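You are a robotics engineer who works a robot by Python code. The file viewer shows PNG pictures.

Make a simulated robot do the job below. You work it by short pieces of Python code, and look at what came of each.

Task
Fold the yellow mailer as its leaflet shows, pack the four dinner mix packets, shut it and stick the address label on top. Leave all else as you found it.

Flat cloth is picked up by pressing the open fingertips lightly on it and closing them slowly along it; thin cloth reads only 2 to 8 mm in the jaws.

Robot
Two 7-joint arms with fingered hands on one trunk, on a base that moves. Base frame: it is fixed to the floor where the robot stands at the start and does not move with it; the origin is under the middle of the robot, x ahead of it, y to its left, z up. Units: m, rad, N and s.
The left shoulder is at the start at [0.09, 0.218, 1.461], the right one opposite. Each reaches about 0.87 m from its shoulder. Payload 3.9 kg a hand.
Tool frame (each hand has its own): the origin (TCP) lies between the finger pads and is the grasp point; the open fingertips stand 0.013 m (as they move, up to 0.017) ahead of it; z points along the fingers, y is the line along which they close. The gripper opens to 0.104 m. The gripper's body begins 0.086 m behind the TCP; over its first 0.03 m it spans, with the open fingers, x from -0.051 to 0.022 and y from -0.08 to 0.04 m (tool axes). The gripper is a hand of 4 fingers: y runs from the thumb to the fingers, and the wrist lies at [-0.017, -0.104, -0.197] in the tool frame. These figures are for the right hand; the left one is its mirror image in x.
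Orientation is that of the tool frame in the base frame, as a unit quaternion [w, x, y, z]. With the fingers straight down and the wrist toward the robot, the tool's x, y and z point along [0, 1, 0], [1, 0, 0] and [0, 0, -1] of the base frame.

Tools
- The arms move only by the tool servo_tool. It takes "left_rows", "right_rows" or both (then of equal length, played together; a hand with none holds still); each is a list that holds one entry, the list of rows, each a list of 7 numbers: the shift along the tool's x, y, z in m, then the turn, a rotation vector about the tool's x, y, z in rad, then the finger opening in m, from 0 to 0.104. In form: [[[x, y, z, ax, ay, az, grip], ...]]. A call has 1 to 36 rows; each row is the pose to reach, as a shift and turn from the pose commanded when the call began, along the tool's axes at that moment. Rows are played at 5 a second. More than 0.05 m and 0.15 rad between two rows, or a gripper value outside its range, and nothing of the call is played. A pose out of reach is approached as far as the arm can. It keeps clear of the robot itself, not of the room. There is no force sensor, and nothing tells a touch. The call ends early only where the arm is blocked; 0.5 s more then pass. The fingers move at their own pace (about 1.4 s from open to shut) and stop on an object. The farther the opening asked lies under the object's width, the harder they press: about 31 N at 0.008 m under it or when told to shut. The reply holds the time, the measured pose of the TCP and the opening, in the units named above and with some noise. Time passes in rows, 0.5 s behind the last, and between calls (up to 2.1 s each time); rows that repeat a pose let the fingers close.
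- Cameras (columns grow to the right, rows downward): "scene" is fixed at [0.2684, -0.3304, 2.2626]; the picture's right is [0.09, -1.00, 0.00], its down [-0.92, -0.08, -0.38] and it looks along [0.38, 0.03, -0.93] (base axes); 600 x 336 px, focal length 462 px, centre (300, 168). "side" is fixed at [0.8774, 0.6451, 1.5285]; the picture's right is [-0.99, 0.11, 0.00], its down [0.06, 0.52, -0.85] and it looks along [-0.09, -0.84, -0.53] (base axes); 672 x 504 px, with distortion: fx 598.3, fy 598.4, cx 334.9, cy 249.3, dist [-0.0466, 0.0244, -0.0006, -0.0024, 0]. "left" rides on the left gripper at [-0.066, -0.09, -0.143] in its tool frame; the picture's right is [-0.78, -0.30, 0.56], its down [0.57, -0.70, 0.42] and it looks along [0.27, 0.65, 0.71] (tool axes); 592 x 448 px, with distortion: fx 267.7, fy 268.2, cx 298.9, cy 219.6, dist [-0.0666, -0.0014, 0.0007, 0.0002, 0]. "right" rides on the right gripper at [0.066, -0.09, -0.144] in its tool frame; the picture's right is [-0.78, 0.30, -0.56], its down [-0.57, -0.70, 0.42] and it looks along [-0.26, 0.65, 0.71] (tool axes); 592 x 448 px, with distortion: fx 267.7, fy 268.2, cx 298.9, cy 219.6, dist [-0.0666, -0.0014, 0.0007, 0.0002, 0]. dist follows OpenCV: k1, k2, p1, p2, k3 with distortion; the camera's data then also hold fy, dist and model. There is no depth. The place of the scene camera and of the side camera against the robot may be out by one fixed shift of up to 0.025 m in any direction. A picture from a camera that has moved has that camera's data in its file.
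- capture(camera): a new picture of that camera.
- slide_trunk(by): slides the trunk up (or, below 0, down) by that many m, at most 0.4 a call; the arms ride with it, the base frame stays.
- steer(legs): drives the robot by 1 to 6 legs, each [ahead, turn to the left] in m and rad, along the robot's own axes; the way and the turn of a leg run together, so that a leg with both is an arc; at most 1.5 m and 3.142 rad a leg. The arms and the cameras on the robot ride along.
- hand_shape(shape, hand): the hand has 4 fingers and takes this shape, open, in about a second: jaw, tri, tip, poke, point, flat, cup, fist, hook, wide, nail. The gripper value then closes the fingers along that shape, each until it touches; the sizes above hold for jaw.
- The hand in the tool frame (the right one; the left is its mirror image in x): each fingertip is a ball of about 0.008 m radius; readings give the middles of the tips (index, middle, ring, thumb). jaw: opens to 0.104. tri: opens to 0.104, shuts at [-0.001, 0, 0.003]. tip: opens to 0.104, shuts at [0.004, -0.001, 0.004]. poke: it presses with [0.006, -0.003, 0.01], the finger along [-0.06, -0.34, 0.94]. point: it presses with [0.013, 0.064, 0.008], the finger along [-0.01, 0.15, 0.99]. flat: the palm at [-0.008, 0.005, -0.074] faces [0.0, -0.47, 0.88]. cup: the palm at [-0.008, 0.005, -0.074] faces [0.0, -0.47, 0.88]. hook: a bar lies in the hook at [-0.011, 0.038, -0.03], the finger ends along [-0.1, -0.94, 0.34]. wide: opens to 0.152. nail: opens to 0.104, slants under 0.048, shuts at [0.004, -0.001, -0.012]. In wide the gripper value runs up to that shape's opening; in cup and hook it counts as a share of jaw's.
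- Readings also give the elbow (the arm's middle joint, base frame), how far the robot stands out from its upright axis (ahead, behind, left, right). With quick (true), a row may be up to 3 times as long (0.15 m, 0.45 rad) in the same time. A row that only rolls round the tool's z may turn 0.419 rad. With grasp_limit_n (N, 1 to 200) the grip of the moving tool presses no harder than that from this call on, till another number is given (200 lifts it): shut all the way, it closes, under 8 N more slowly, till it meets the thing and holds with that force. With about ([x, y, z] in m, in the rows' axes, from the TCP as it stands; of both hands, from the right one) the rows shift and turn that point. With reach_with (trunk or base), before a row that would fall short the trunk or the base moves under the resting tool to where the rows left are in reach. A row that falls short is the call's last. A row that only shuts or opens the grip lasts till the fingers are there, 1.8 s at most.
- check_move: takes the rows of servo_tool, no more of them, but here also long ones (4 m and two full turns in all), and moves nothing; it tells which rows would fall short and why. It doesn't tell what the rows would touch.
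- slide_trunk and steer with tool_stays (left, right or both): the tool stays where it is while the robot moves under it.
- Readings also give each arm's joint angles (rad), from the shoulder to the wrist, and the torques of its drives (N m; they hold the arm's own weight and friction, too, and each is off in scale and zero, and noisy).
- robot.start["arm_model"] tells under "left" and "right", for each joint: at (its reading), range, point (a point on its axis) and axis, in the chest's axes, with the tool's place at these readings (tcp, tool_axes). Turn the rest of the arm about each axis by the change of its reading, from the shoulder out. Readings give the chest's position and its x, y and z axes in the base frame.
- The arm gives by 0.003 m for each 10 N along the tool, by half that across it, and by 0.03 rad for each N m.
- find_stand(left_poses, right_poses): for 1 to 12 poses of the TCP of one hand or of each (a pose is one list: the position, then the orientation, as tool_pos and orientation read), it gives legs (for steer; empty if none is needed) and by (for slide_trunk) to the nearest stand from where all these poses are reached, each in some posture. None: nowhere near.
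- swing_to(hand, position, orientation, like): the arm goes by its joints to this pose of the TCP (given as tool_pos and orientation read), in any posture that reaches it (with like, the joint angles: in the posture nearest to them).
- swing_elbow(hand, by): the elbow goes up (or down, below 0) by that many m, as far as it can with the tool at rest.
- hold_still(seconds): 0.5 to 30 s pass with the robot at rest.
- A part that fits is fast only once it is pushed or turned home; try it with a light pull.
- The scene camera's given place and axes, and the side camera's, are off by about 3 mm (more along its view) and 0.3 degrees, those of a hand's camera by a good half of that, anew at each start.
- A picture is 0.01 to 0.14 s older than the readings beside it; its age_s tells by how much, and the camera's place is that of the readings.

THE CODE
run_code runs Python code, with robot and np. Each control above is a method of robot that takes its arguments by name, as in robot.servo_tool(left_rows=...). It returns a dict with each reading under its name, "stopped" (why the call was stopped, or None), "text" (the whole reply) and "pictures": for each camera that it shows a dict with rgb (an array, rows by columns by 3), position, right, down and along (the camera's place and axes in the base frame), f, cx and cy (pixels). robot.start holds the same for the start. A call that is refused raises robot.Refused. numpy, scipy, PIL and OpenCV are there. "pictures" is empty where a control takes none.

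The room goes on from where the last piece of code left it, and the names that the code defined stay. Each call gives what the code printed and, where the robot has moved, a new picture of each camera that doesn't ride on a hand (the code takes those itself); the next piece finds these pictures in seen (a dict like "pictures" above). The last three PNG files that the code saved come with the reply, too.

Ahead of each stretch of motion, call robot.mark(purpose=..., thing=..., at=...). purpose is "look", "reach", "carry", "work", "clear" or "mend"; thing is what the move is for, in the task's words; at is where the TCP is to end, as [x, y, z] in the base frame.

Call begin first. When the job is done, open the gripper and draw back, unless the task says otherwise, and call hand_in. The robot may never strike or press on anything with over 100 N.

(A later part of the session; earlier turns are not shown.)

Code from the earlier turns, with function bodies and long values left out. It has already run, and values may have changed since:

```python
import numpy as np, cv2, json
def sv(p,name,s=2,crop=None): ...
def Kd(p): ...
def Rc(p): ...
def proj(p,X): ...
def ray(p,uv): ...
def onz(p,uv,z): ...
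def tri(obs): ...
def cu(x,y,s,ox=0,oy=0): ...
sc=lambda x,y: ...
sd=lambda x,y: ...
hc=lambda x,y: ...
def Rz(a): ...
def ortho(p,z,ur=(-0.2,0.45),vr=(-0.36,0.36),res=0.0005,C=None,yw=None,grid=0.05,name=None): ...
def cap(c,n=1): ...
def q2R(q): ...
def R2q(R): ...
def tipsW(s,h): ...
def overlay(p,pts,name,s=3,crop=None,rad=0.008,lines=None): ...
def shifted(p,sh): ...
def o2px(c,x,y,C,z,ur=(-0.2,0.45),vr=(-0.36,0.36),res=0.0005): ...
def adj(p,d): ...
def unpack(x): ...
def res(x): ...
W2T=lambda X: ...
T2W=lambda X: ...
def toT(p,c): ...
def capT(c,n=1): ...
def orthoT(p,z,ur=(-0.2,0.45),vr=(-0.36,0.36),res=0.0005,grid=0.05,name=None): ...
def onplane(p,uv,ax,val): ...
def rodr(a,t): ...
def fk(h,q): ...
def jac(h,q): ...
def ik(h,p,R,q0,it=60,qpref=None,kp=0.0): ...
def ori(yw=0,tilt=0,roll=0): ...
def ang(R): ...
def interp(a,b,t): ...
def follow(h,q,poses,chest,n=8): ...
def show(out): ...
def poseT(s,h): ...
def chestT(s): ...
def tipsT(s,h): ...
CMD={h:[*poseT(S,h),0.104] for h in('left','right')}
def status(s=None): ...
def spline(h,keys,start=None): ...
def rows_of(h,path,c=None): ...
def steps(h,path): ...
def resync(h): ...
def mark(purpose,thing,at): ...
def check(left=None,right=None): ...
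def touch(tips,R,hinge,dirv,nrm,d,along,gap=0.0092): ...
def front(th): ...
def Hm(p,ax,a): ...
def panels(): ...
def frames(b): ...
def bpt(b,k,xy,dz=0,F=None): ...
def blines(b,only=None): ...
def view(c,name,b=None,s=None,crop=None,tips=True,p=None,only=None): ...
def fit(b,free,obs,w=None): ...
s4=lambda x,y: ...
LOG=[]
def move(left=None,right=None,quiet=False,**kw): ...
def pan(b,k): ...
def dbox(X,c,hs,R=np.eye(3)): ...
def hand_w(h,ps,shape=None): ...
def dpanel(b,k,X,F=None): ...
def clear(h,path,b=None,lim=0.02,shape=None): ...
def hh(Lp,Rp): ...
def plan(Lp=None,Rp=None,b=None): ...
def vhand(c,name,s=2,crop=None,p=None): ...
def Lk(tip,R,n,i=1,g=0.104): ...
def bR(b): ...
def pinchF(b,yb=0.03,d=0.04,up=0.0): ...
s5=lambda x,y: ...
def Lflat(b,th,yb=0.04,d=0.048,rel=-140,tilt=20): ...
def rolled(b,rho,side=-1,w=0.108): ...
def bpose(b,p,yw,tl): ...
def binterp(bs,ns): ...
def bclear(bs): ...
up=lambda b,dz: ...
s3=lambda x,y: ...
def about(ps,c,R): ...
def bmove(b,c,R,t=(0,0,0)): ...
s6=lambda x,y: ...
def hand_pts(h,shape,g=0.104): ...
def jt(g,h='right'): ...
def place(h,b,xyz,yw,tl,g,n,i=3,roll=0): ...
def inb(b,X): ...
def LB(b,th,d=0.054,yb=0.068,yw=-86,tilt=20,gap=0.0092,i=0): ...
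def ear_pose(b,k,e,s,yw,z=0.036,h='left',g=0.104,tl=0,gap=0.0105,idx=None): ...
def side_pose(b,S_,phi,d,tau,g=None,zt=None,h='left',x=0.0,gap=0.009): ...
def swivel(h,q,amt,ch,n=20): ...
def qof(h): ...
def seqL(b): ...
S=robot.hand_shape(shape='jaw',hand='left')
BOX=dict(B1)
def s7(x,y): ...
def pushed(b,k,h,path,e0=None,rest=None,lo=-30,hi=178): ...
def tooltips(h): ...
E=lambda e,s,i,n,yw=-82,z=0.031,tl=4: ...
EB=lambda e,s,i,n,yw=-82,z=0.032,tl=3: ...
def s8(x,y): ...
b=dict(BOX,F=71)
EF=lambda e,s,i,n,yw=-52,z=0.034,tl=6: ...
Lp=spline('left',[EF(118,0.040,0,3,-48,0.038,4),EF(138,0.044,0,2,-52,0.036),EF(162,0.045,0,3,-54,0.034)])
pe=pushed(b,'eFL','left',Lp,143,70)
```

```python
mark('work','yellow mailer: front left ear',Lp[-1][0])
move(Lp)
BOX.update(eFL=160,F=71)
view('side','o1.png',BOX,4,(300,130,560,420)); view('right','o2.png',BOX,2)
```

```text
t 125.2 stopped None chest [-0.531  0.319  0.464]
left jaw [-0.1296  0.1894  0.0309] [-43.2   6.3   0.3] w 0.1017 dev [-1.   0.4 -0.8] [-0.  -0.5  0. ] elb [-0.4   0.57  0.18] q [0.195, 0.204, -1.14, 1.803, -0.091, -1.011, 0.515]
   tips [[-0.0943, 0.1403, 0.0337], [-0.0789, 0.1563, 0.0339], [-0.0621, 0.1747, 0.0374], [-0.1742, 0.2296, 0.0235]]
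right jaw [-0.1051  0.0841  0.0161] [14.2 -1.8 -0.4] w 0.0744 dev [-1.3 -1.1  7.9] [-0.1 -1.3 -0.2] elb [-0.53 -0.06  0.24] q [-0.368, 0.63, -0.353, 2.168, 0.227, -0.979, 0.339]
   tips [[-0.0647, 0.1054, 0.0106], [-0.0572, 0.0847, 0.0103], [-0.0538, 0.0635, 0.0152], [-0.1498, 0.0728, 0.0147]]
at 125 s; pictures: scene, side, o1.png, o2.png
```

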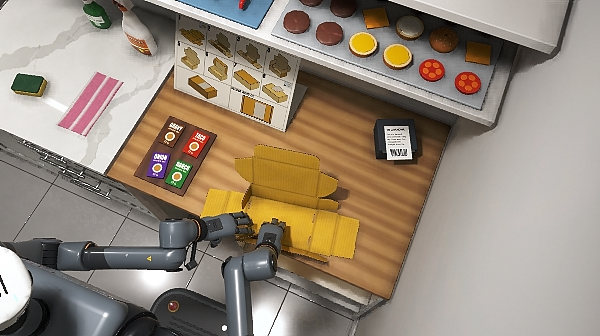

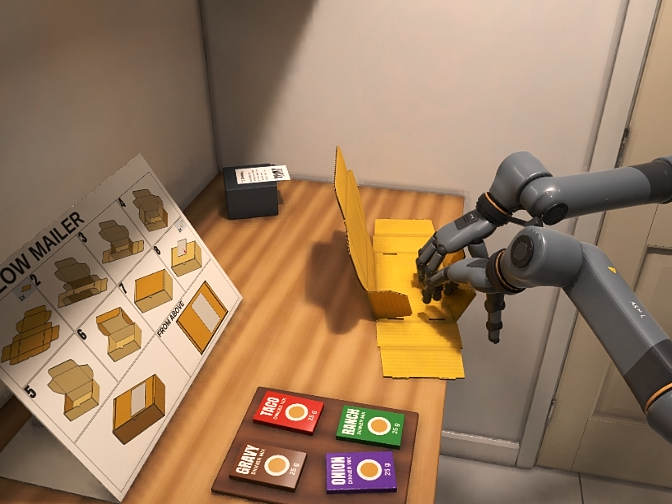

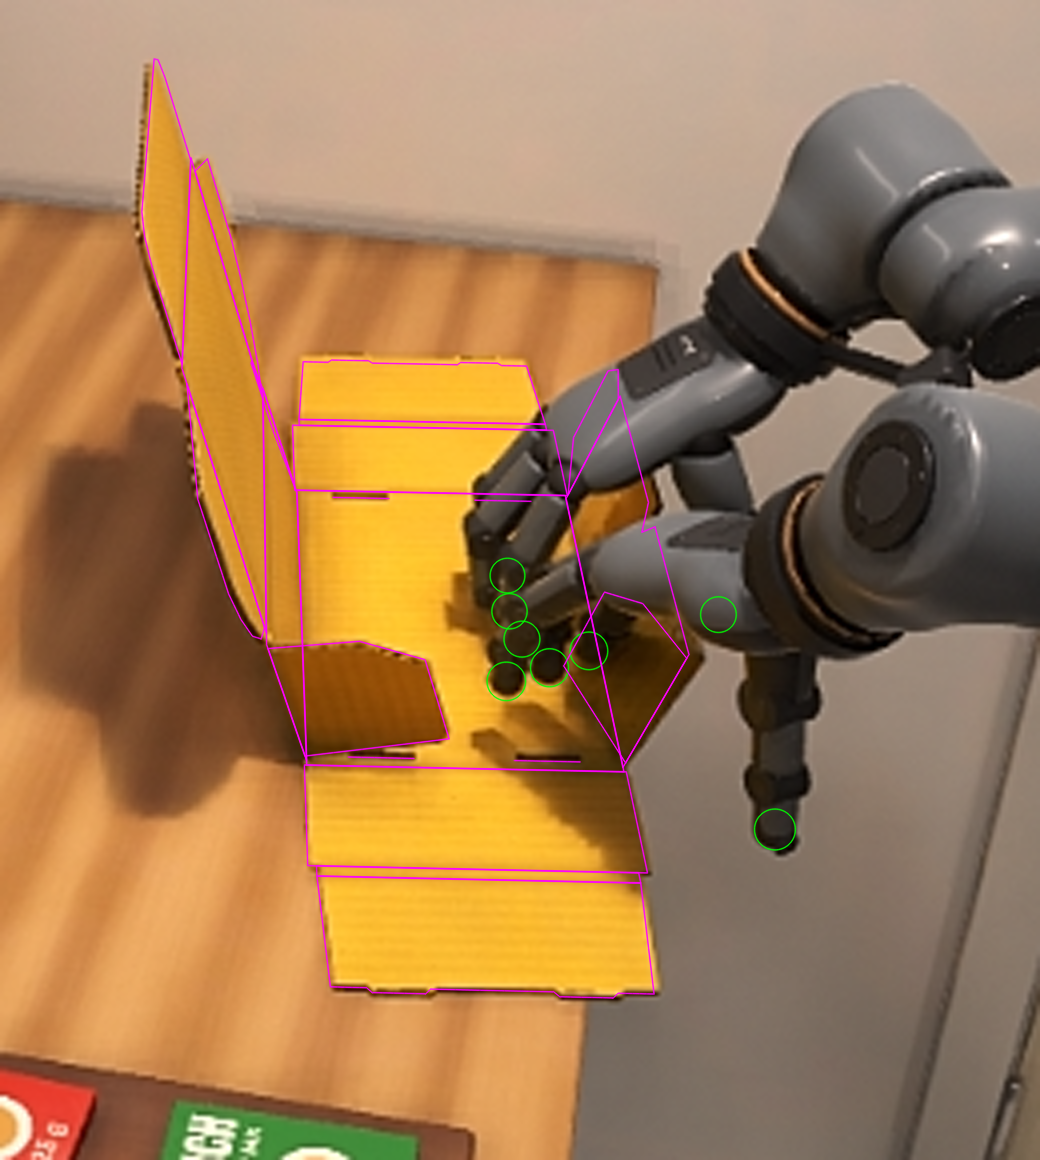

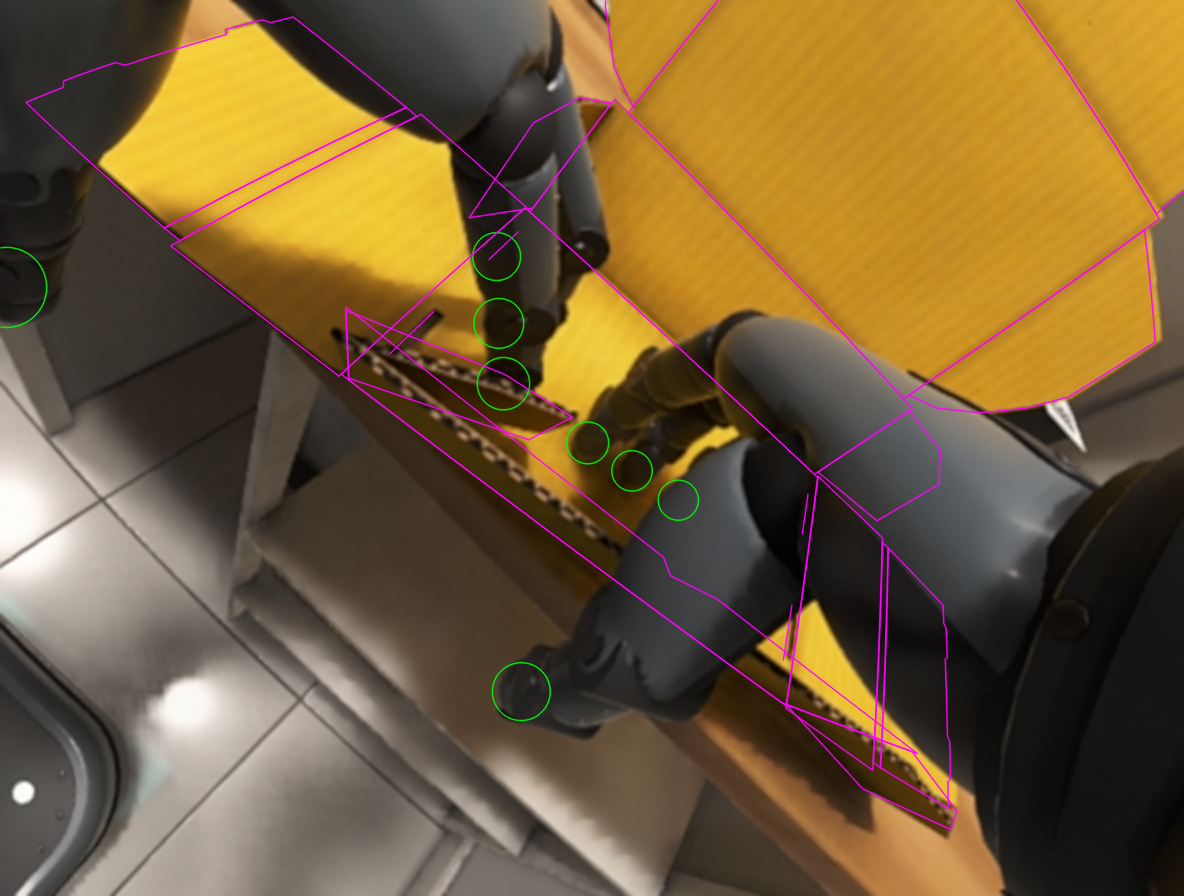

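```python
b=dict(BOX,F=70,eFL=82)
def pinR(b,yb,d,bias=5.6):
    p,R=pinchF(b,yb,d); return p,Rz(np.radians(bias))@R
B2=dict(b,x=-0.066,y=0.135,yaw=19)
EF=lambda e,s,i,n,yw=-52,z=0.034,tl=6:(*ear_pose(b,'eFL',e,s,yw,z,idx=i,tl=tl),n)
Lw=place('left',B2,(-0.028,0.278,-0.03),-90,66,0.104,8,1)
Lp=spline('left',[EF(125,0.043,0,3,-50),EF(84,0.042,0,3,-54),place('left',b,(-0.035,0.19,0.05),-64,20,0.104,4,1),place('left',b,(-0.07,0.275,0.035),-76,44,0.104,4,1),Lw[:3]+(6,)])
p0=pinR(b,-0.015,0.02)
Rp=spline('right',[(None,None,None,6),(CMD['right'][0]+[0,0,0.017],ori(15,3),0.07,2),(p0[0]+[0,0,0.002],p0[1],0.02,4),(p0[0],p0[1],0.0,2),(None,None,None,2)])
bs=binterp([b,B2],[10]); Rp+= [(*pinR(bb,-0.015,0.02),0.0) for bb in bs]
BS=[b]*(len(Rp)-10)+bs
print(len(Lp),len(Rp)); Lp+= [Lp[-1]]*(len(Rp)-len(Lp))
print(pushed(b,'eFL','left',Lp[:9],156,82),pushed(b,'eBL','left',Lp[:9]))
plan(Lp,Rp,BS); bclear(bs); clear('left',Lp[6:],BS[6:])
show(follow('left',qof('left'),Lp,chestT(S),3)[6:20:2])
```

```text
20 26
[(154, 'itip'), (138, 'itip'), (124, 'itip'), (112, 'itip'), (98, 'itip'), (84, 'id'), (82, 'id'), (82, 'itip'), (82, 'itip')] [(81, 'rtip'), (81, 'rtip'), (81, 'rtip'), (81, 'rtip'), (81, 'rtip'), (81, 'mtip'), (81, 'mtip'), (81, 'mtip'), (81, 'mtip')]
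left n 26 steps [0.026 0.129]
  err 0.000 ymin 0.26 marg 0.43
  q [ 0.2   0.58 -1.44  0.89  0.29  1.41  0.17] err 0.000 elb [-0.41  0.68  0.21] wr [-0.26  0.63 -0.1 ] ymin 0.58 marg 0.59 j6
right n 26 steps [0.01  0.099]
  err 0.000 ymin -0.07 marg 0.32
  q [-0.63  0.71 -0.34  2.18  0.23 -0.32  0.17] err 0.000 elb [-0.59 -0.07  0.28] wr [-0.27  0.01  0.17] ymin -0.07 marg 0.34 j4
every row is in reach
left 
  left near: F 19mm(itip@0), eFL -9mm(mtip@3), eBL 4mm(rtip@2)
  right near: table -6mm(itip@0), base -9mm(itip@0), F -2mm(itip@25)
  hand-hand (np.float64(0.022), 'ipip', 'imcp', 0)
  box near {'table': (0.0, 0), 'board': (0.023, 9)}
  left near: eFL 12mm(id@0)
  q [ 0.15  0.42 -1.07  1.97  0.04 -0.93  0.42] err 0.000 elb [-0.41  0.64  0.19] wr [-0.2   0.36  0.21] ymin 0.32 marg 0.54 j4
  q [ 0.07  0.6  -1.04  2.06  0.08 -0.67  0.34] err 0.000 elb [-0.44  0.69  0.21] wr [-0.22  0.42  0.19] ymin 0.37 marg 0.46 j4
  q [ 0.    0.8  -1.03  2.08  0.16 -0.29  0.25] err 0.000 elb [-0.46  0.73  0.24] wr [-0.24  0.48  0.16] ymin 0.42 marg 0.44 j4
  q [ 0.03  0.97 -1.13  1.92  0.24  0.27  0.19] err 0.000 elb [-0.46  0.77  0.28] wr [-0.25  0.55  0.1 ] ymin 0.49 marg 0.60 j4
  q [ 0.08  0.94 -1.24  1.67  0.24  0.68  0.18] err 0.000 elb [-0.45  0.76  0.27] wr [-0.25  0.59  0.03] ymin 0.53 marg 0.84 j4
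  q [ 0.13  0.79 -1.33  1.31  0.24  1.06  0.17] err 0.000 elb [-0.43  0.73  0.24] wr [-0.26  0.62 -0.04] ymin 0.56 marg 0.95 j6
  q [ 0.18  0.61 -1.4   0.95  0.26  1.36  0.17] err 0.000 elb [-0.41  0.69  0.22] wr [-0.26  0.63 -0.09] ymin 0.57 marg 0.65 j6
at 125 s; pictures: scene, side
```

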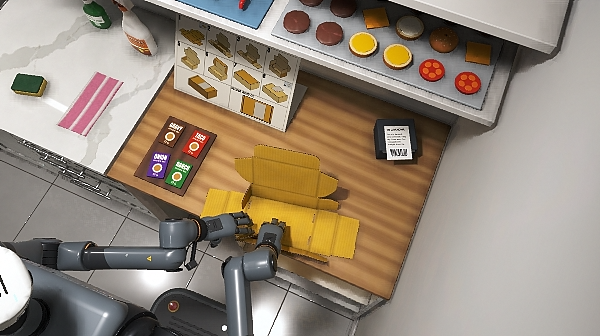

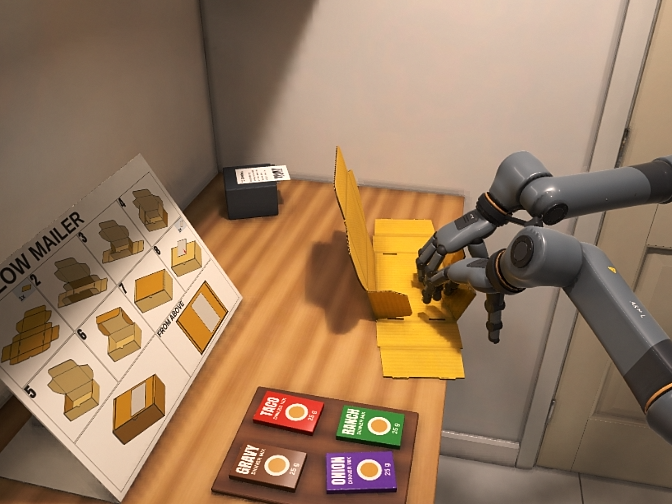

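```python
p=capT('scene',2)
for uv in [(2,130),(50,150),(100,169),(106,174),(30,153),(85,185),(75,175)]:
    print(uv,[onz(p,np.array(uv,float),z).round(3) for z in (0.0,-0.1)])
sv(p,'o1.png',5,(0,90,220,260))
```

```text
(2, 130) [array([-0.113,  1.059,  0.   ]), array([-0.096,  1.146, -0.1  ])]
(50, 150) [array([-0.109,  0.869,  0.   ]), array([-0.092,  0.942, -0.1  ])]
(100, 169) [array([-0.1  ,  0.683,  0.   ]), array([-0.082,  0.742, -0.1  ])]
(106, 174) [array([-0.107,  0.656,  0.   ]), array([-0.089,  0.713, -0.1  ])]
(30, 153) [array([-0.144,  0.923,  0.   ]), array([-0.129,  1.   , -0.1  ])]
(85, 185) [array([-0.166,  0.696,  0.   ]), array([-0.152,  0.756, -0.1  ])]
(75, 175) [array([-0.15 ,  0.744,  0.   ]), array([-0.135,  0.808, -0.1  ])]
at 125 s; pictures: o1.png
```

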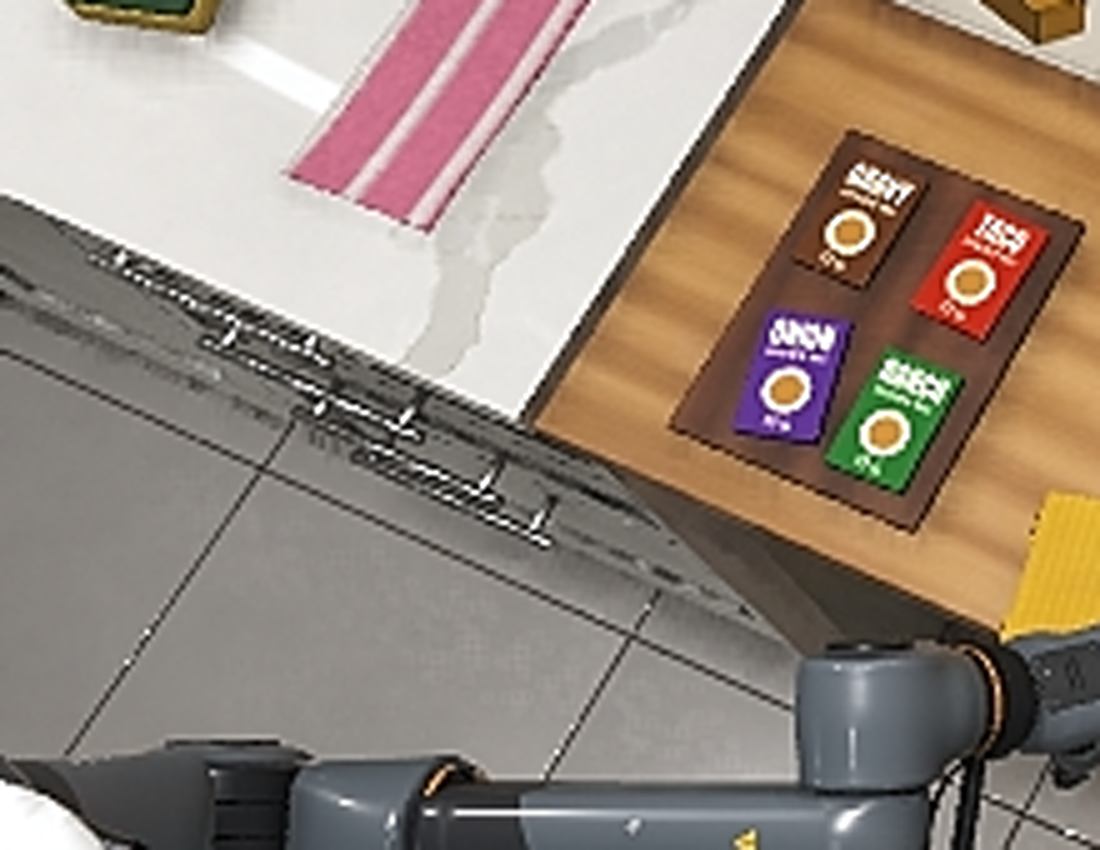

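```python
mark('carry','yellow mailer',Rp[-1][0])
move(Lp,Rp,grasp_limit_n=25)
BOX=dict(B2)
view('side','o1.png',BOX,4,(300,130,560,420)); view('right','o2.png',BOX,2); view('scene','o3.png',BOX,4,(130,110,380,320))
```

```text
t 131.4 stopped None chest [-0.528  0.319  0.463]
left jaw [-0.2027  0.4102 -0.0834] [-71.3  65.9   0.5] w 0.1035 dev [-0.2 -1.5 -0.2] [ 0.1 -0.2  0.1] elb [-0.41  0.68  0.21] q [0.185, 0.579, -1.41, 0.892, 0.262, 1.407, 0.169]
   tips [[-0.2053, 0.3812, -0.0317], [-0.1838, 0.3874, -0.0305], [-0.1613, 0.3985, -0.029], [-0.2102, 0.4325, -0.1385]]
right jaw [-0.1308  0.0968  0.0215] [24.5 19.7  0. ] w 0.0 dev [-0.3 -0.1  1.2] [-0.1  0.2 -0.1] elb [-0.6  -0.08  0.28] q [-0.641, 0.703, -0.337, 2.187, 0.216, -0.326, 0.178]
   tips [[-0.1264, 0.107, 0.0203], [-0.1222, 0.089, 0.0193], [-0.1178, 0.0702, 0.0215], [-0.1376, 0.0937, 0.0171]]
at 131 s; pictures: scene, side, o1.png, o2.png, o3.png
```

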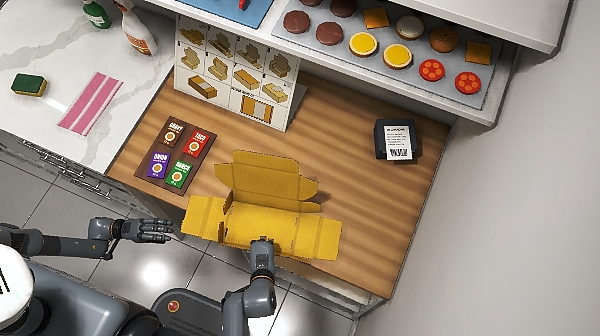

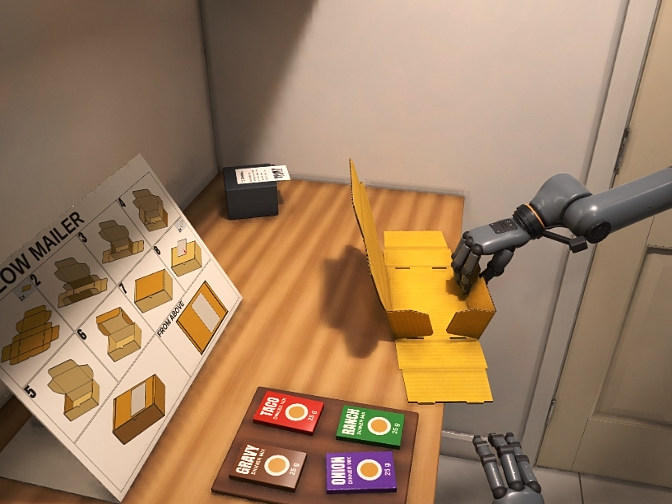

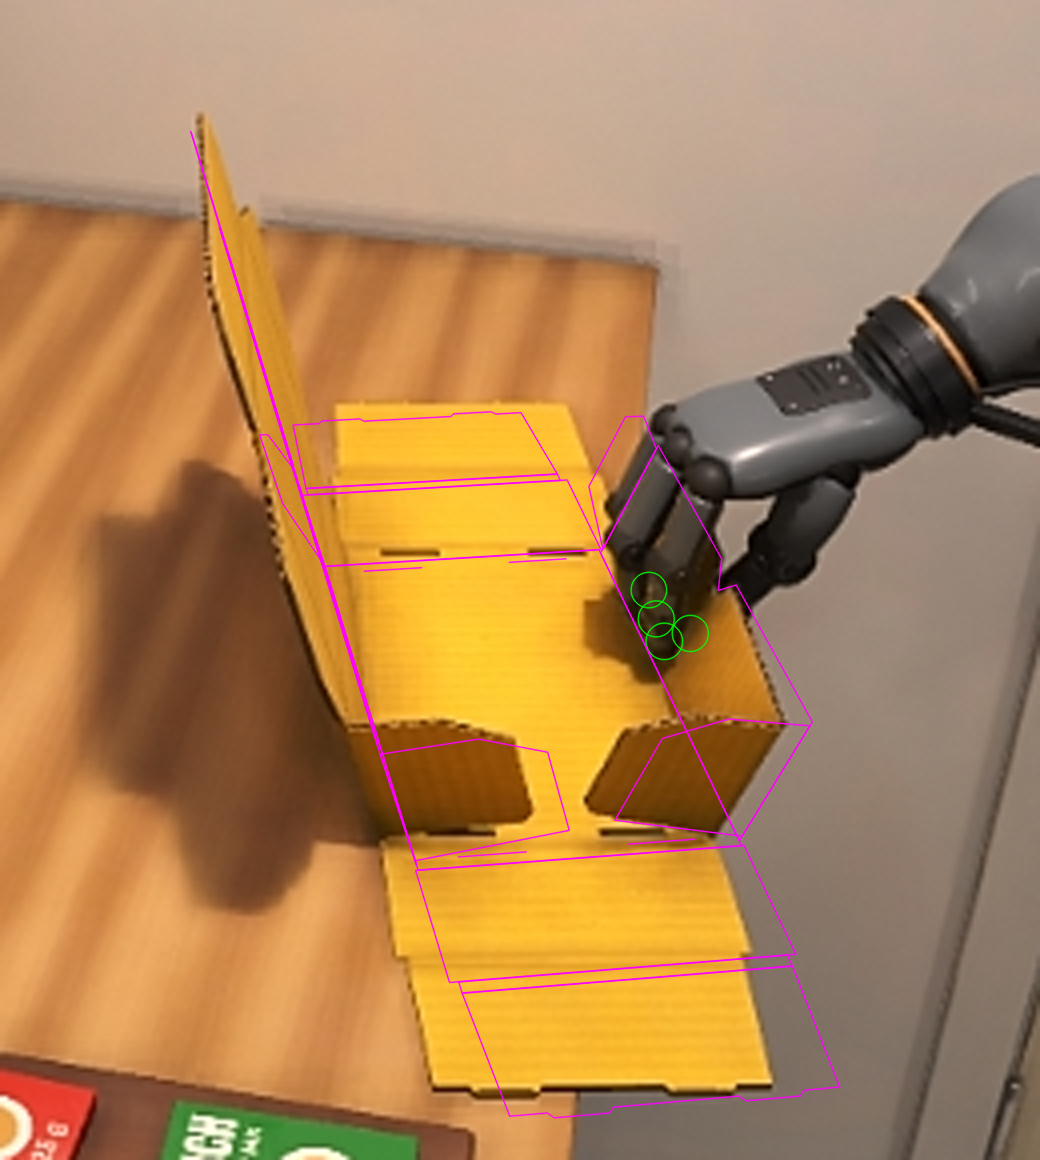

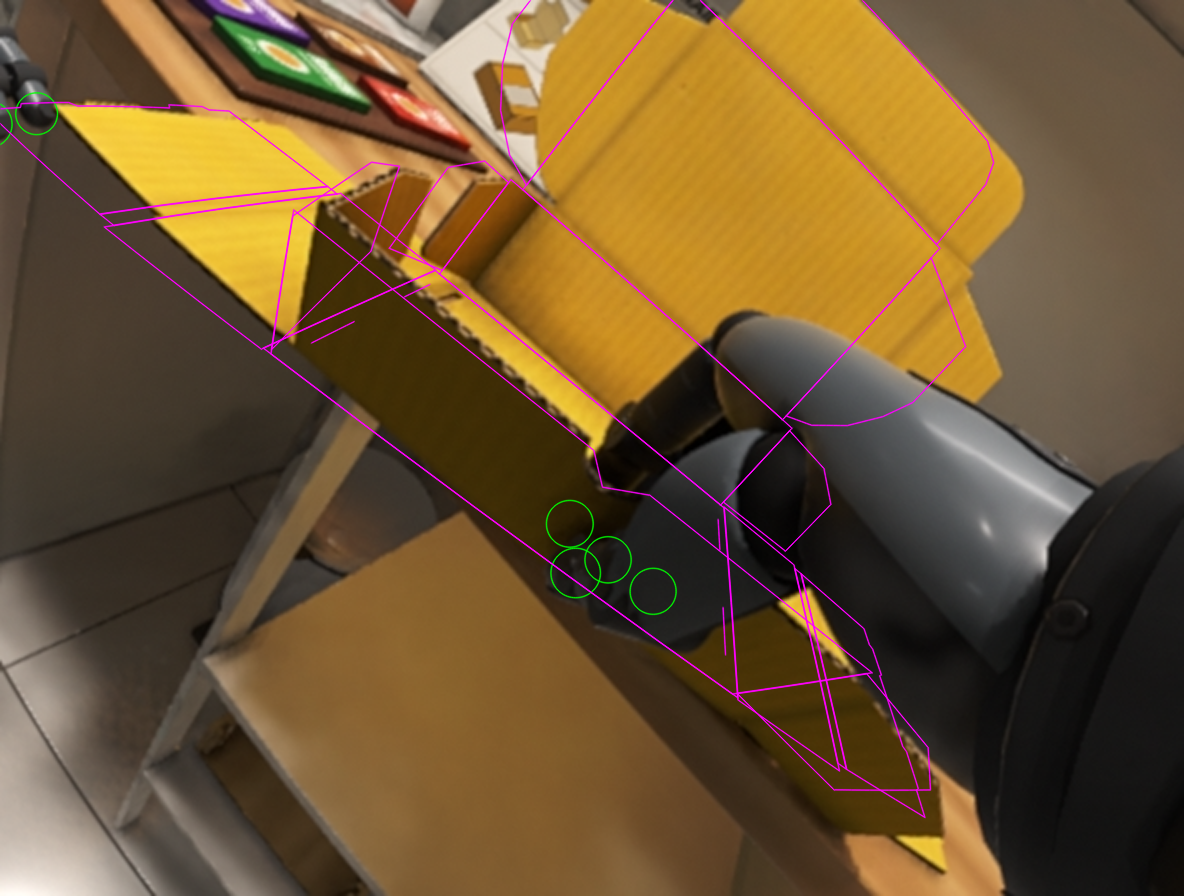

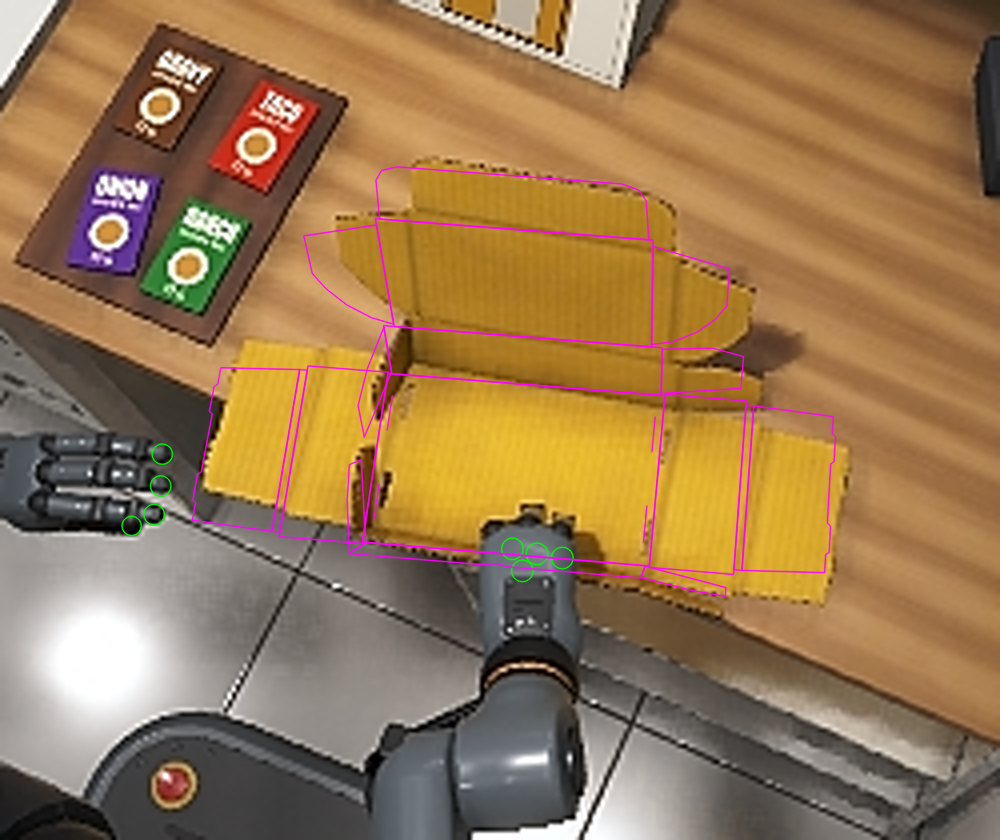

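```python
obs=[('side','IL',(0.0605,0.2385),s8(433,1085)),('side','IL',(-0.0605,0.2385),s8(771,1084)),('side','IR',(0.0605,-0.2385),s8(336,406)),('side','IR',(-0.0605,-0.2385),s8(567,406)),('side','base',(-0.035,0.102),s8(632,832)),('side','base',(0.035,-0.102),s8(410,553)),('side','base',(-0.035,-0.102),s8(557,553)),('side','SL',(0.0675,0.171),s8(397,955)),('side','SL',(-0.0675,0.171),s8(750,953)),
 ('right','IL',(-0.0605,0.2385),hc(56,105)),('right','IL',(0.0605,0.2385),hc(287,125)),('right','IR',(-0.0605,-0.2385),hc(944,871)),('scene','IR',(0.0605,-0.2385),s7(849,448)),('scene','IR',(-0.0605,-0.2385),s7(824,603)),('scene','IL',(0.0605,0.2385),s7(243,341)),('scene','IL',(-0.0605,0.2385),s7(202,487))]
fit(BOX,['x','y','z','yaw','pitch','roll','SL'],obs)
fit(BOX,['F','eFL','B','eBL'],[('right','F',(-0.129,0.105),hc(321,203)),('right','eFL',(-0.1245,0.143),hc(397,171)),('side','F',(-0.129,0.105),s8(783,726)),('side','eFL',(-0.069,0.167),s8(584,806)),('side','eFL',(-0.111,0.167),s8(627,731)),('side','eBL',(0.069,0.167),s8(533,816)),('side','eBL',(0.111,0.167),s8(515,738)),('right','eBL',(0.069,0.167),hc(422,254)),('side','tuck',(0.316,-0.076),s8(200,115)),('right','lid',(0.258,-0.097),hc(973,272))])
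view('side','o1.png',BOX,4,(300,130,560,420)); view('right','o2.png',BOX,2); view('left','o3.png',BOX,2)
```

```text
{'x': -0.0634, 'y': 0.1275, 'z': 0.0025, 'yaw': 13.0, 'pitch': -0.3, 'roll': -0.2, 'SL': 0.7} res [0.5 0.5 0.1 0.2 0.6 0.3 0.1 0.7 0.4 0.6 0.8 0.2 0.2 0.4 0.8 0.3]
{'F': 70.5, 'eFL': 82.1, 'B': 72.0, 'eBL': 80.8} res [0.6 1.8 0.5 1.  0.1 0.3 1.3 1.2 2.  1.3]
at 131 s; pictures: o1.png, o2.png, o3.png
```

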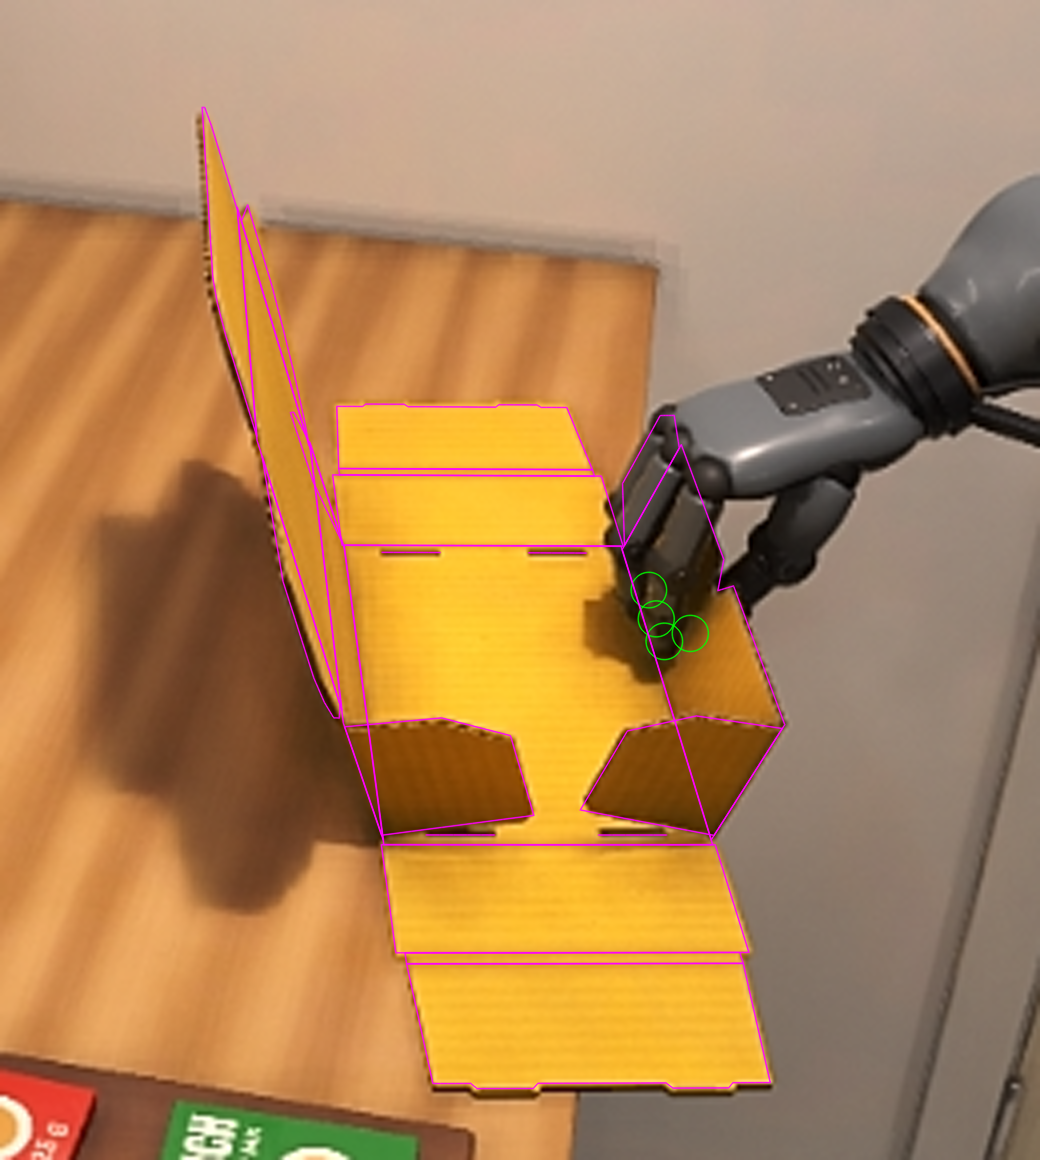

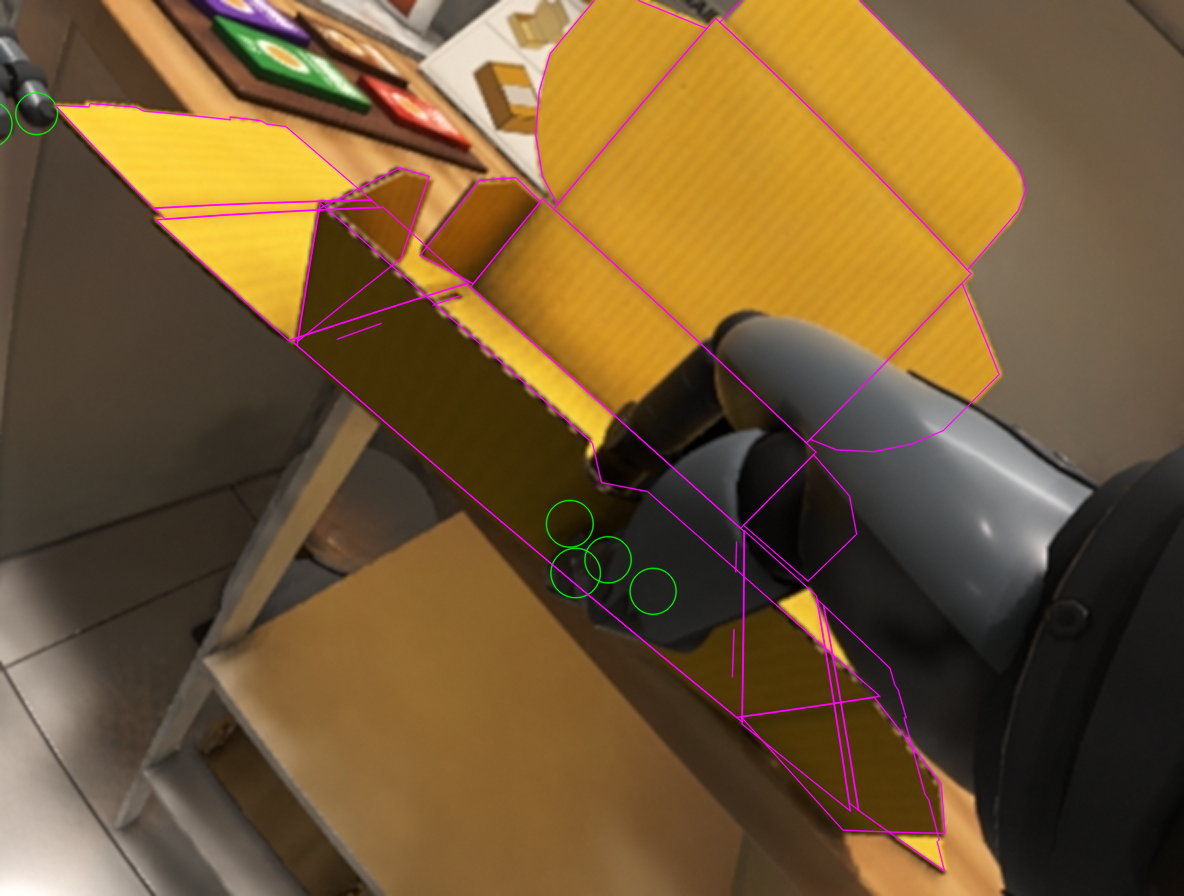

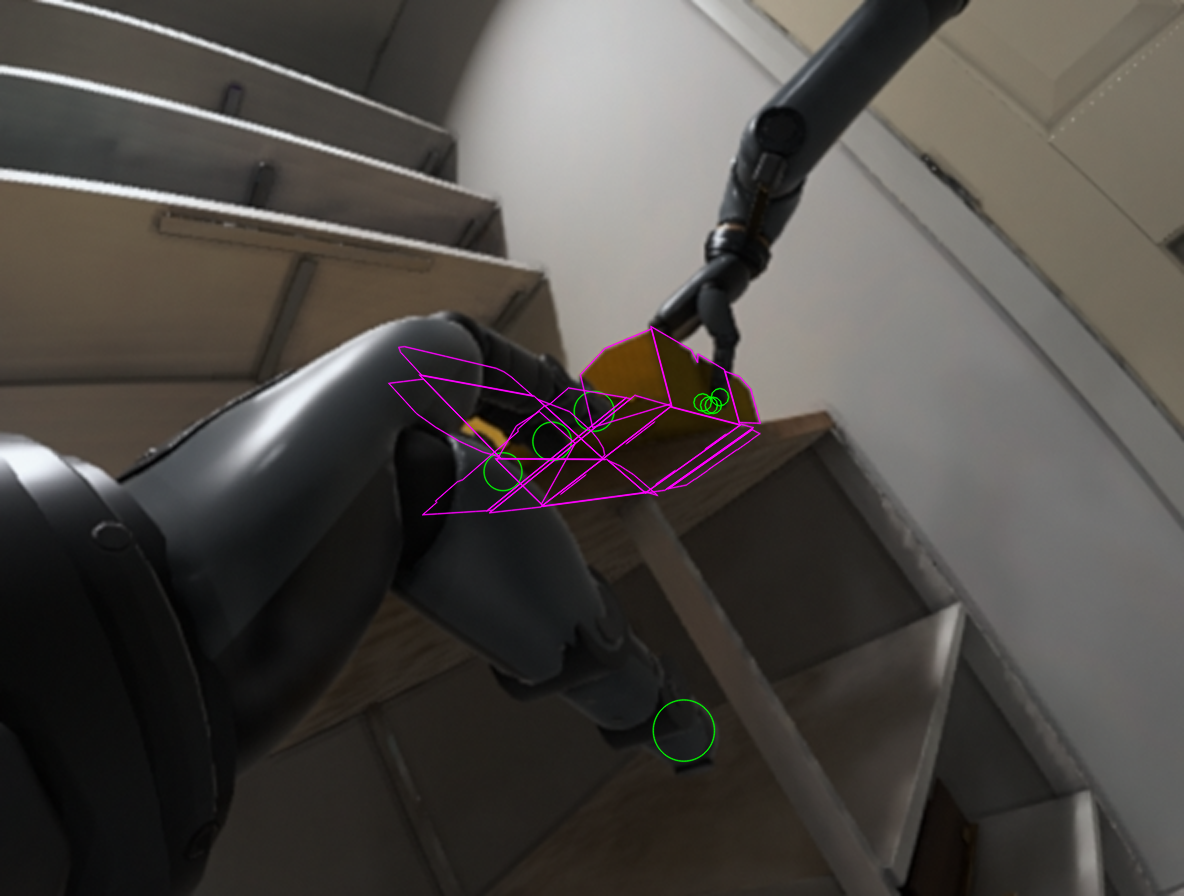

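```python
BOX.update(z=0.002,pitch=0,roll=0,SL=0)
b=dict(BOX)
def SP(S_,phi,d,tau,g,zt,x,n,h='left',bb=None):
    ps,b_,t=side_pose(bb or b,S_,phi,d,tau,g,zt,h=h,x=x); return ps+(n,),b_
K=[SP(-10,0,0.05,66,0.104,None,-0.035,4),SP(5,2,0.05,66,0.104,None,-0.035,3),SP(25,6,0.05,66,0.104,None,-0.034,3),SP(48,9,0.051,66,0.104,None,-0.033,3),SP(70,10,0.052,65,0.104,None,-0.032,3),SP(89,14,0.052,62,0.1,None,-0.032,4)]
Lp=spline('left',[k for k,_ in K])
bs=binterp([dict(b,SL=0)]+[dict(bb,SL=max(bb['SL'],0)) for _,bb in K],[k[3] for k,_ in K])
plan(Lp,None,bs); print([ (round(x['SL']),round(clear.__globals__['dpanel'](x,'IL',hand_w('left',p)[1]).__sub__(hand_w('left',p)[2]).min()*1000)) for x,p in zip(bs,Lp)])
```

```text
left n 20 steps [0.021 0.036]
  err 0.000 ymin 0.42 marg 0.58
  q [ 0.33  0.69 -1.3   1.62  0.19  0.69  0.33] err 0.000 elb [-0.37  0.71  0.24] wr [-0.17  0.47  0.07] ymin 0.42 marg 0.90 j4
every row is in reach
left 
  left near: table 7mm(rtip@3), IL -4mm(rtip@7)
  hand-hand (np.float64(0.095), 'itip', 'imcp', 19)
[(0, 36), (0, 24), (0, 14), (0, 9), (1, 5), (3, 0), (5, -2), (10, -4), (17, -2), (25, 0), (32, 0), (40, 0), (48, 0), (56, 0), (63, 0), (70, 0), (76, 0), (82, 0), (87, 0), (89, 0)]
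at 131 s; pictures: scene, side
```

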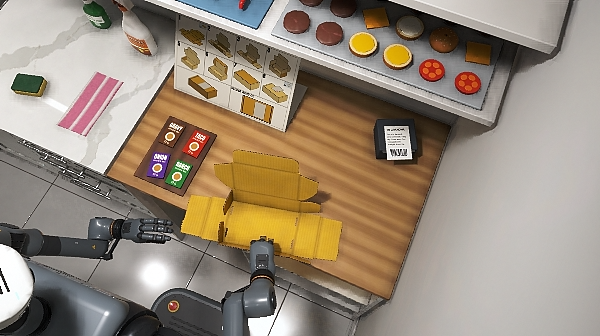

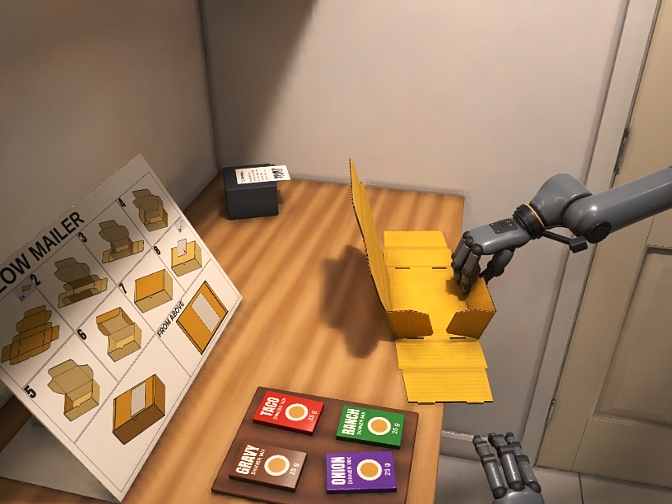

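```python
mark('work','yellow mailer: left side wall',Lp[-1][0])
move(Lp)
BOX=dict(K[-1][1],eFL=88,eBL=88)
view('side','o1.png',BOX,4,(300,130,560,420)); view('right','o2.png',BOX,2); view('left','o3.png',BOX,2)
```

```text
t 135.8 stopped None chest [-0.529  0.319  0.462]
left jaw [-0.1366  0.2512  0.0743] [-76.8  62.4  -0.4] w 0.0936 dev [-0.6  0.6 -0. ] [-0.4  0.1 -0.2] elb [-0.37  0.7   0.24] q [0.326, 0.688, -1.292, 1.611, 0.182, 0.702, 0.335]
   tips [[-0.1413, 0.2198, 0.1181], [-0.1192, 0.2247, 0.1235], [-0.0962, 0.2318, 0.1247], [-0.1425, 0.276, 0.0224]]
right jaw [-0.1309  0.0967  0.0216] [24.4 19.8  0.1] w 0.0 dev [-0.5 -0.3  1.3] [ 0.   0.2 -0.2] elb [-0.6  -0.08  0.28] q [-0.642, 0.703, -0.337, 2.189, 0.218, -0.328, 0.18]
   tips [[-0.1265, 0.1068, 0.0204], [-0.1224, 0.0888, 0.0194], [-0.118, 0.07, 0.0216], [-0.1378, 0.0936, 0.0172]]
at 137 s; pictures: scene, side, o1.png, o2.png, o3.png
```

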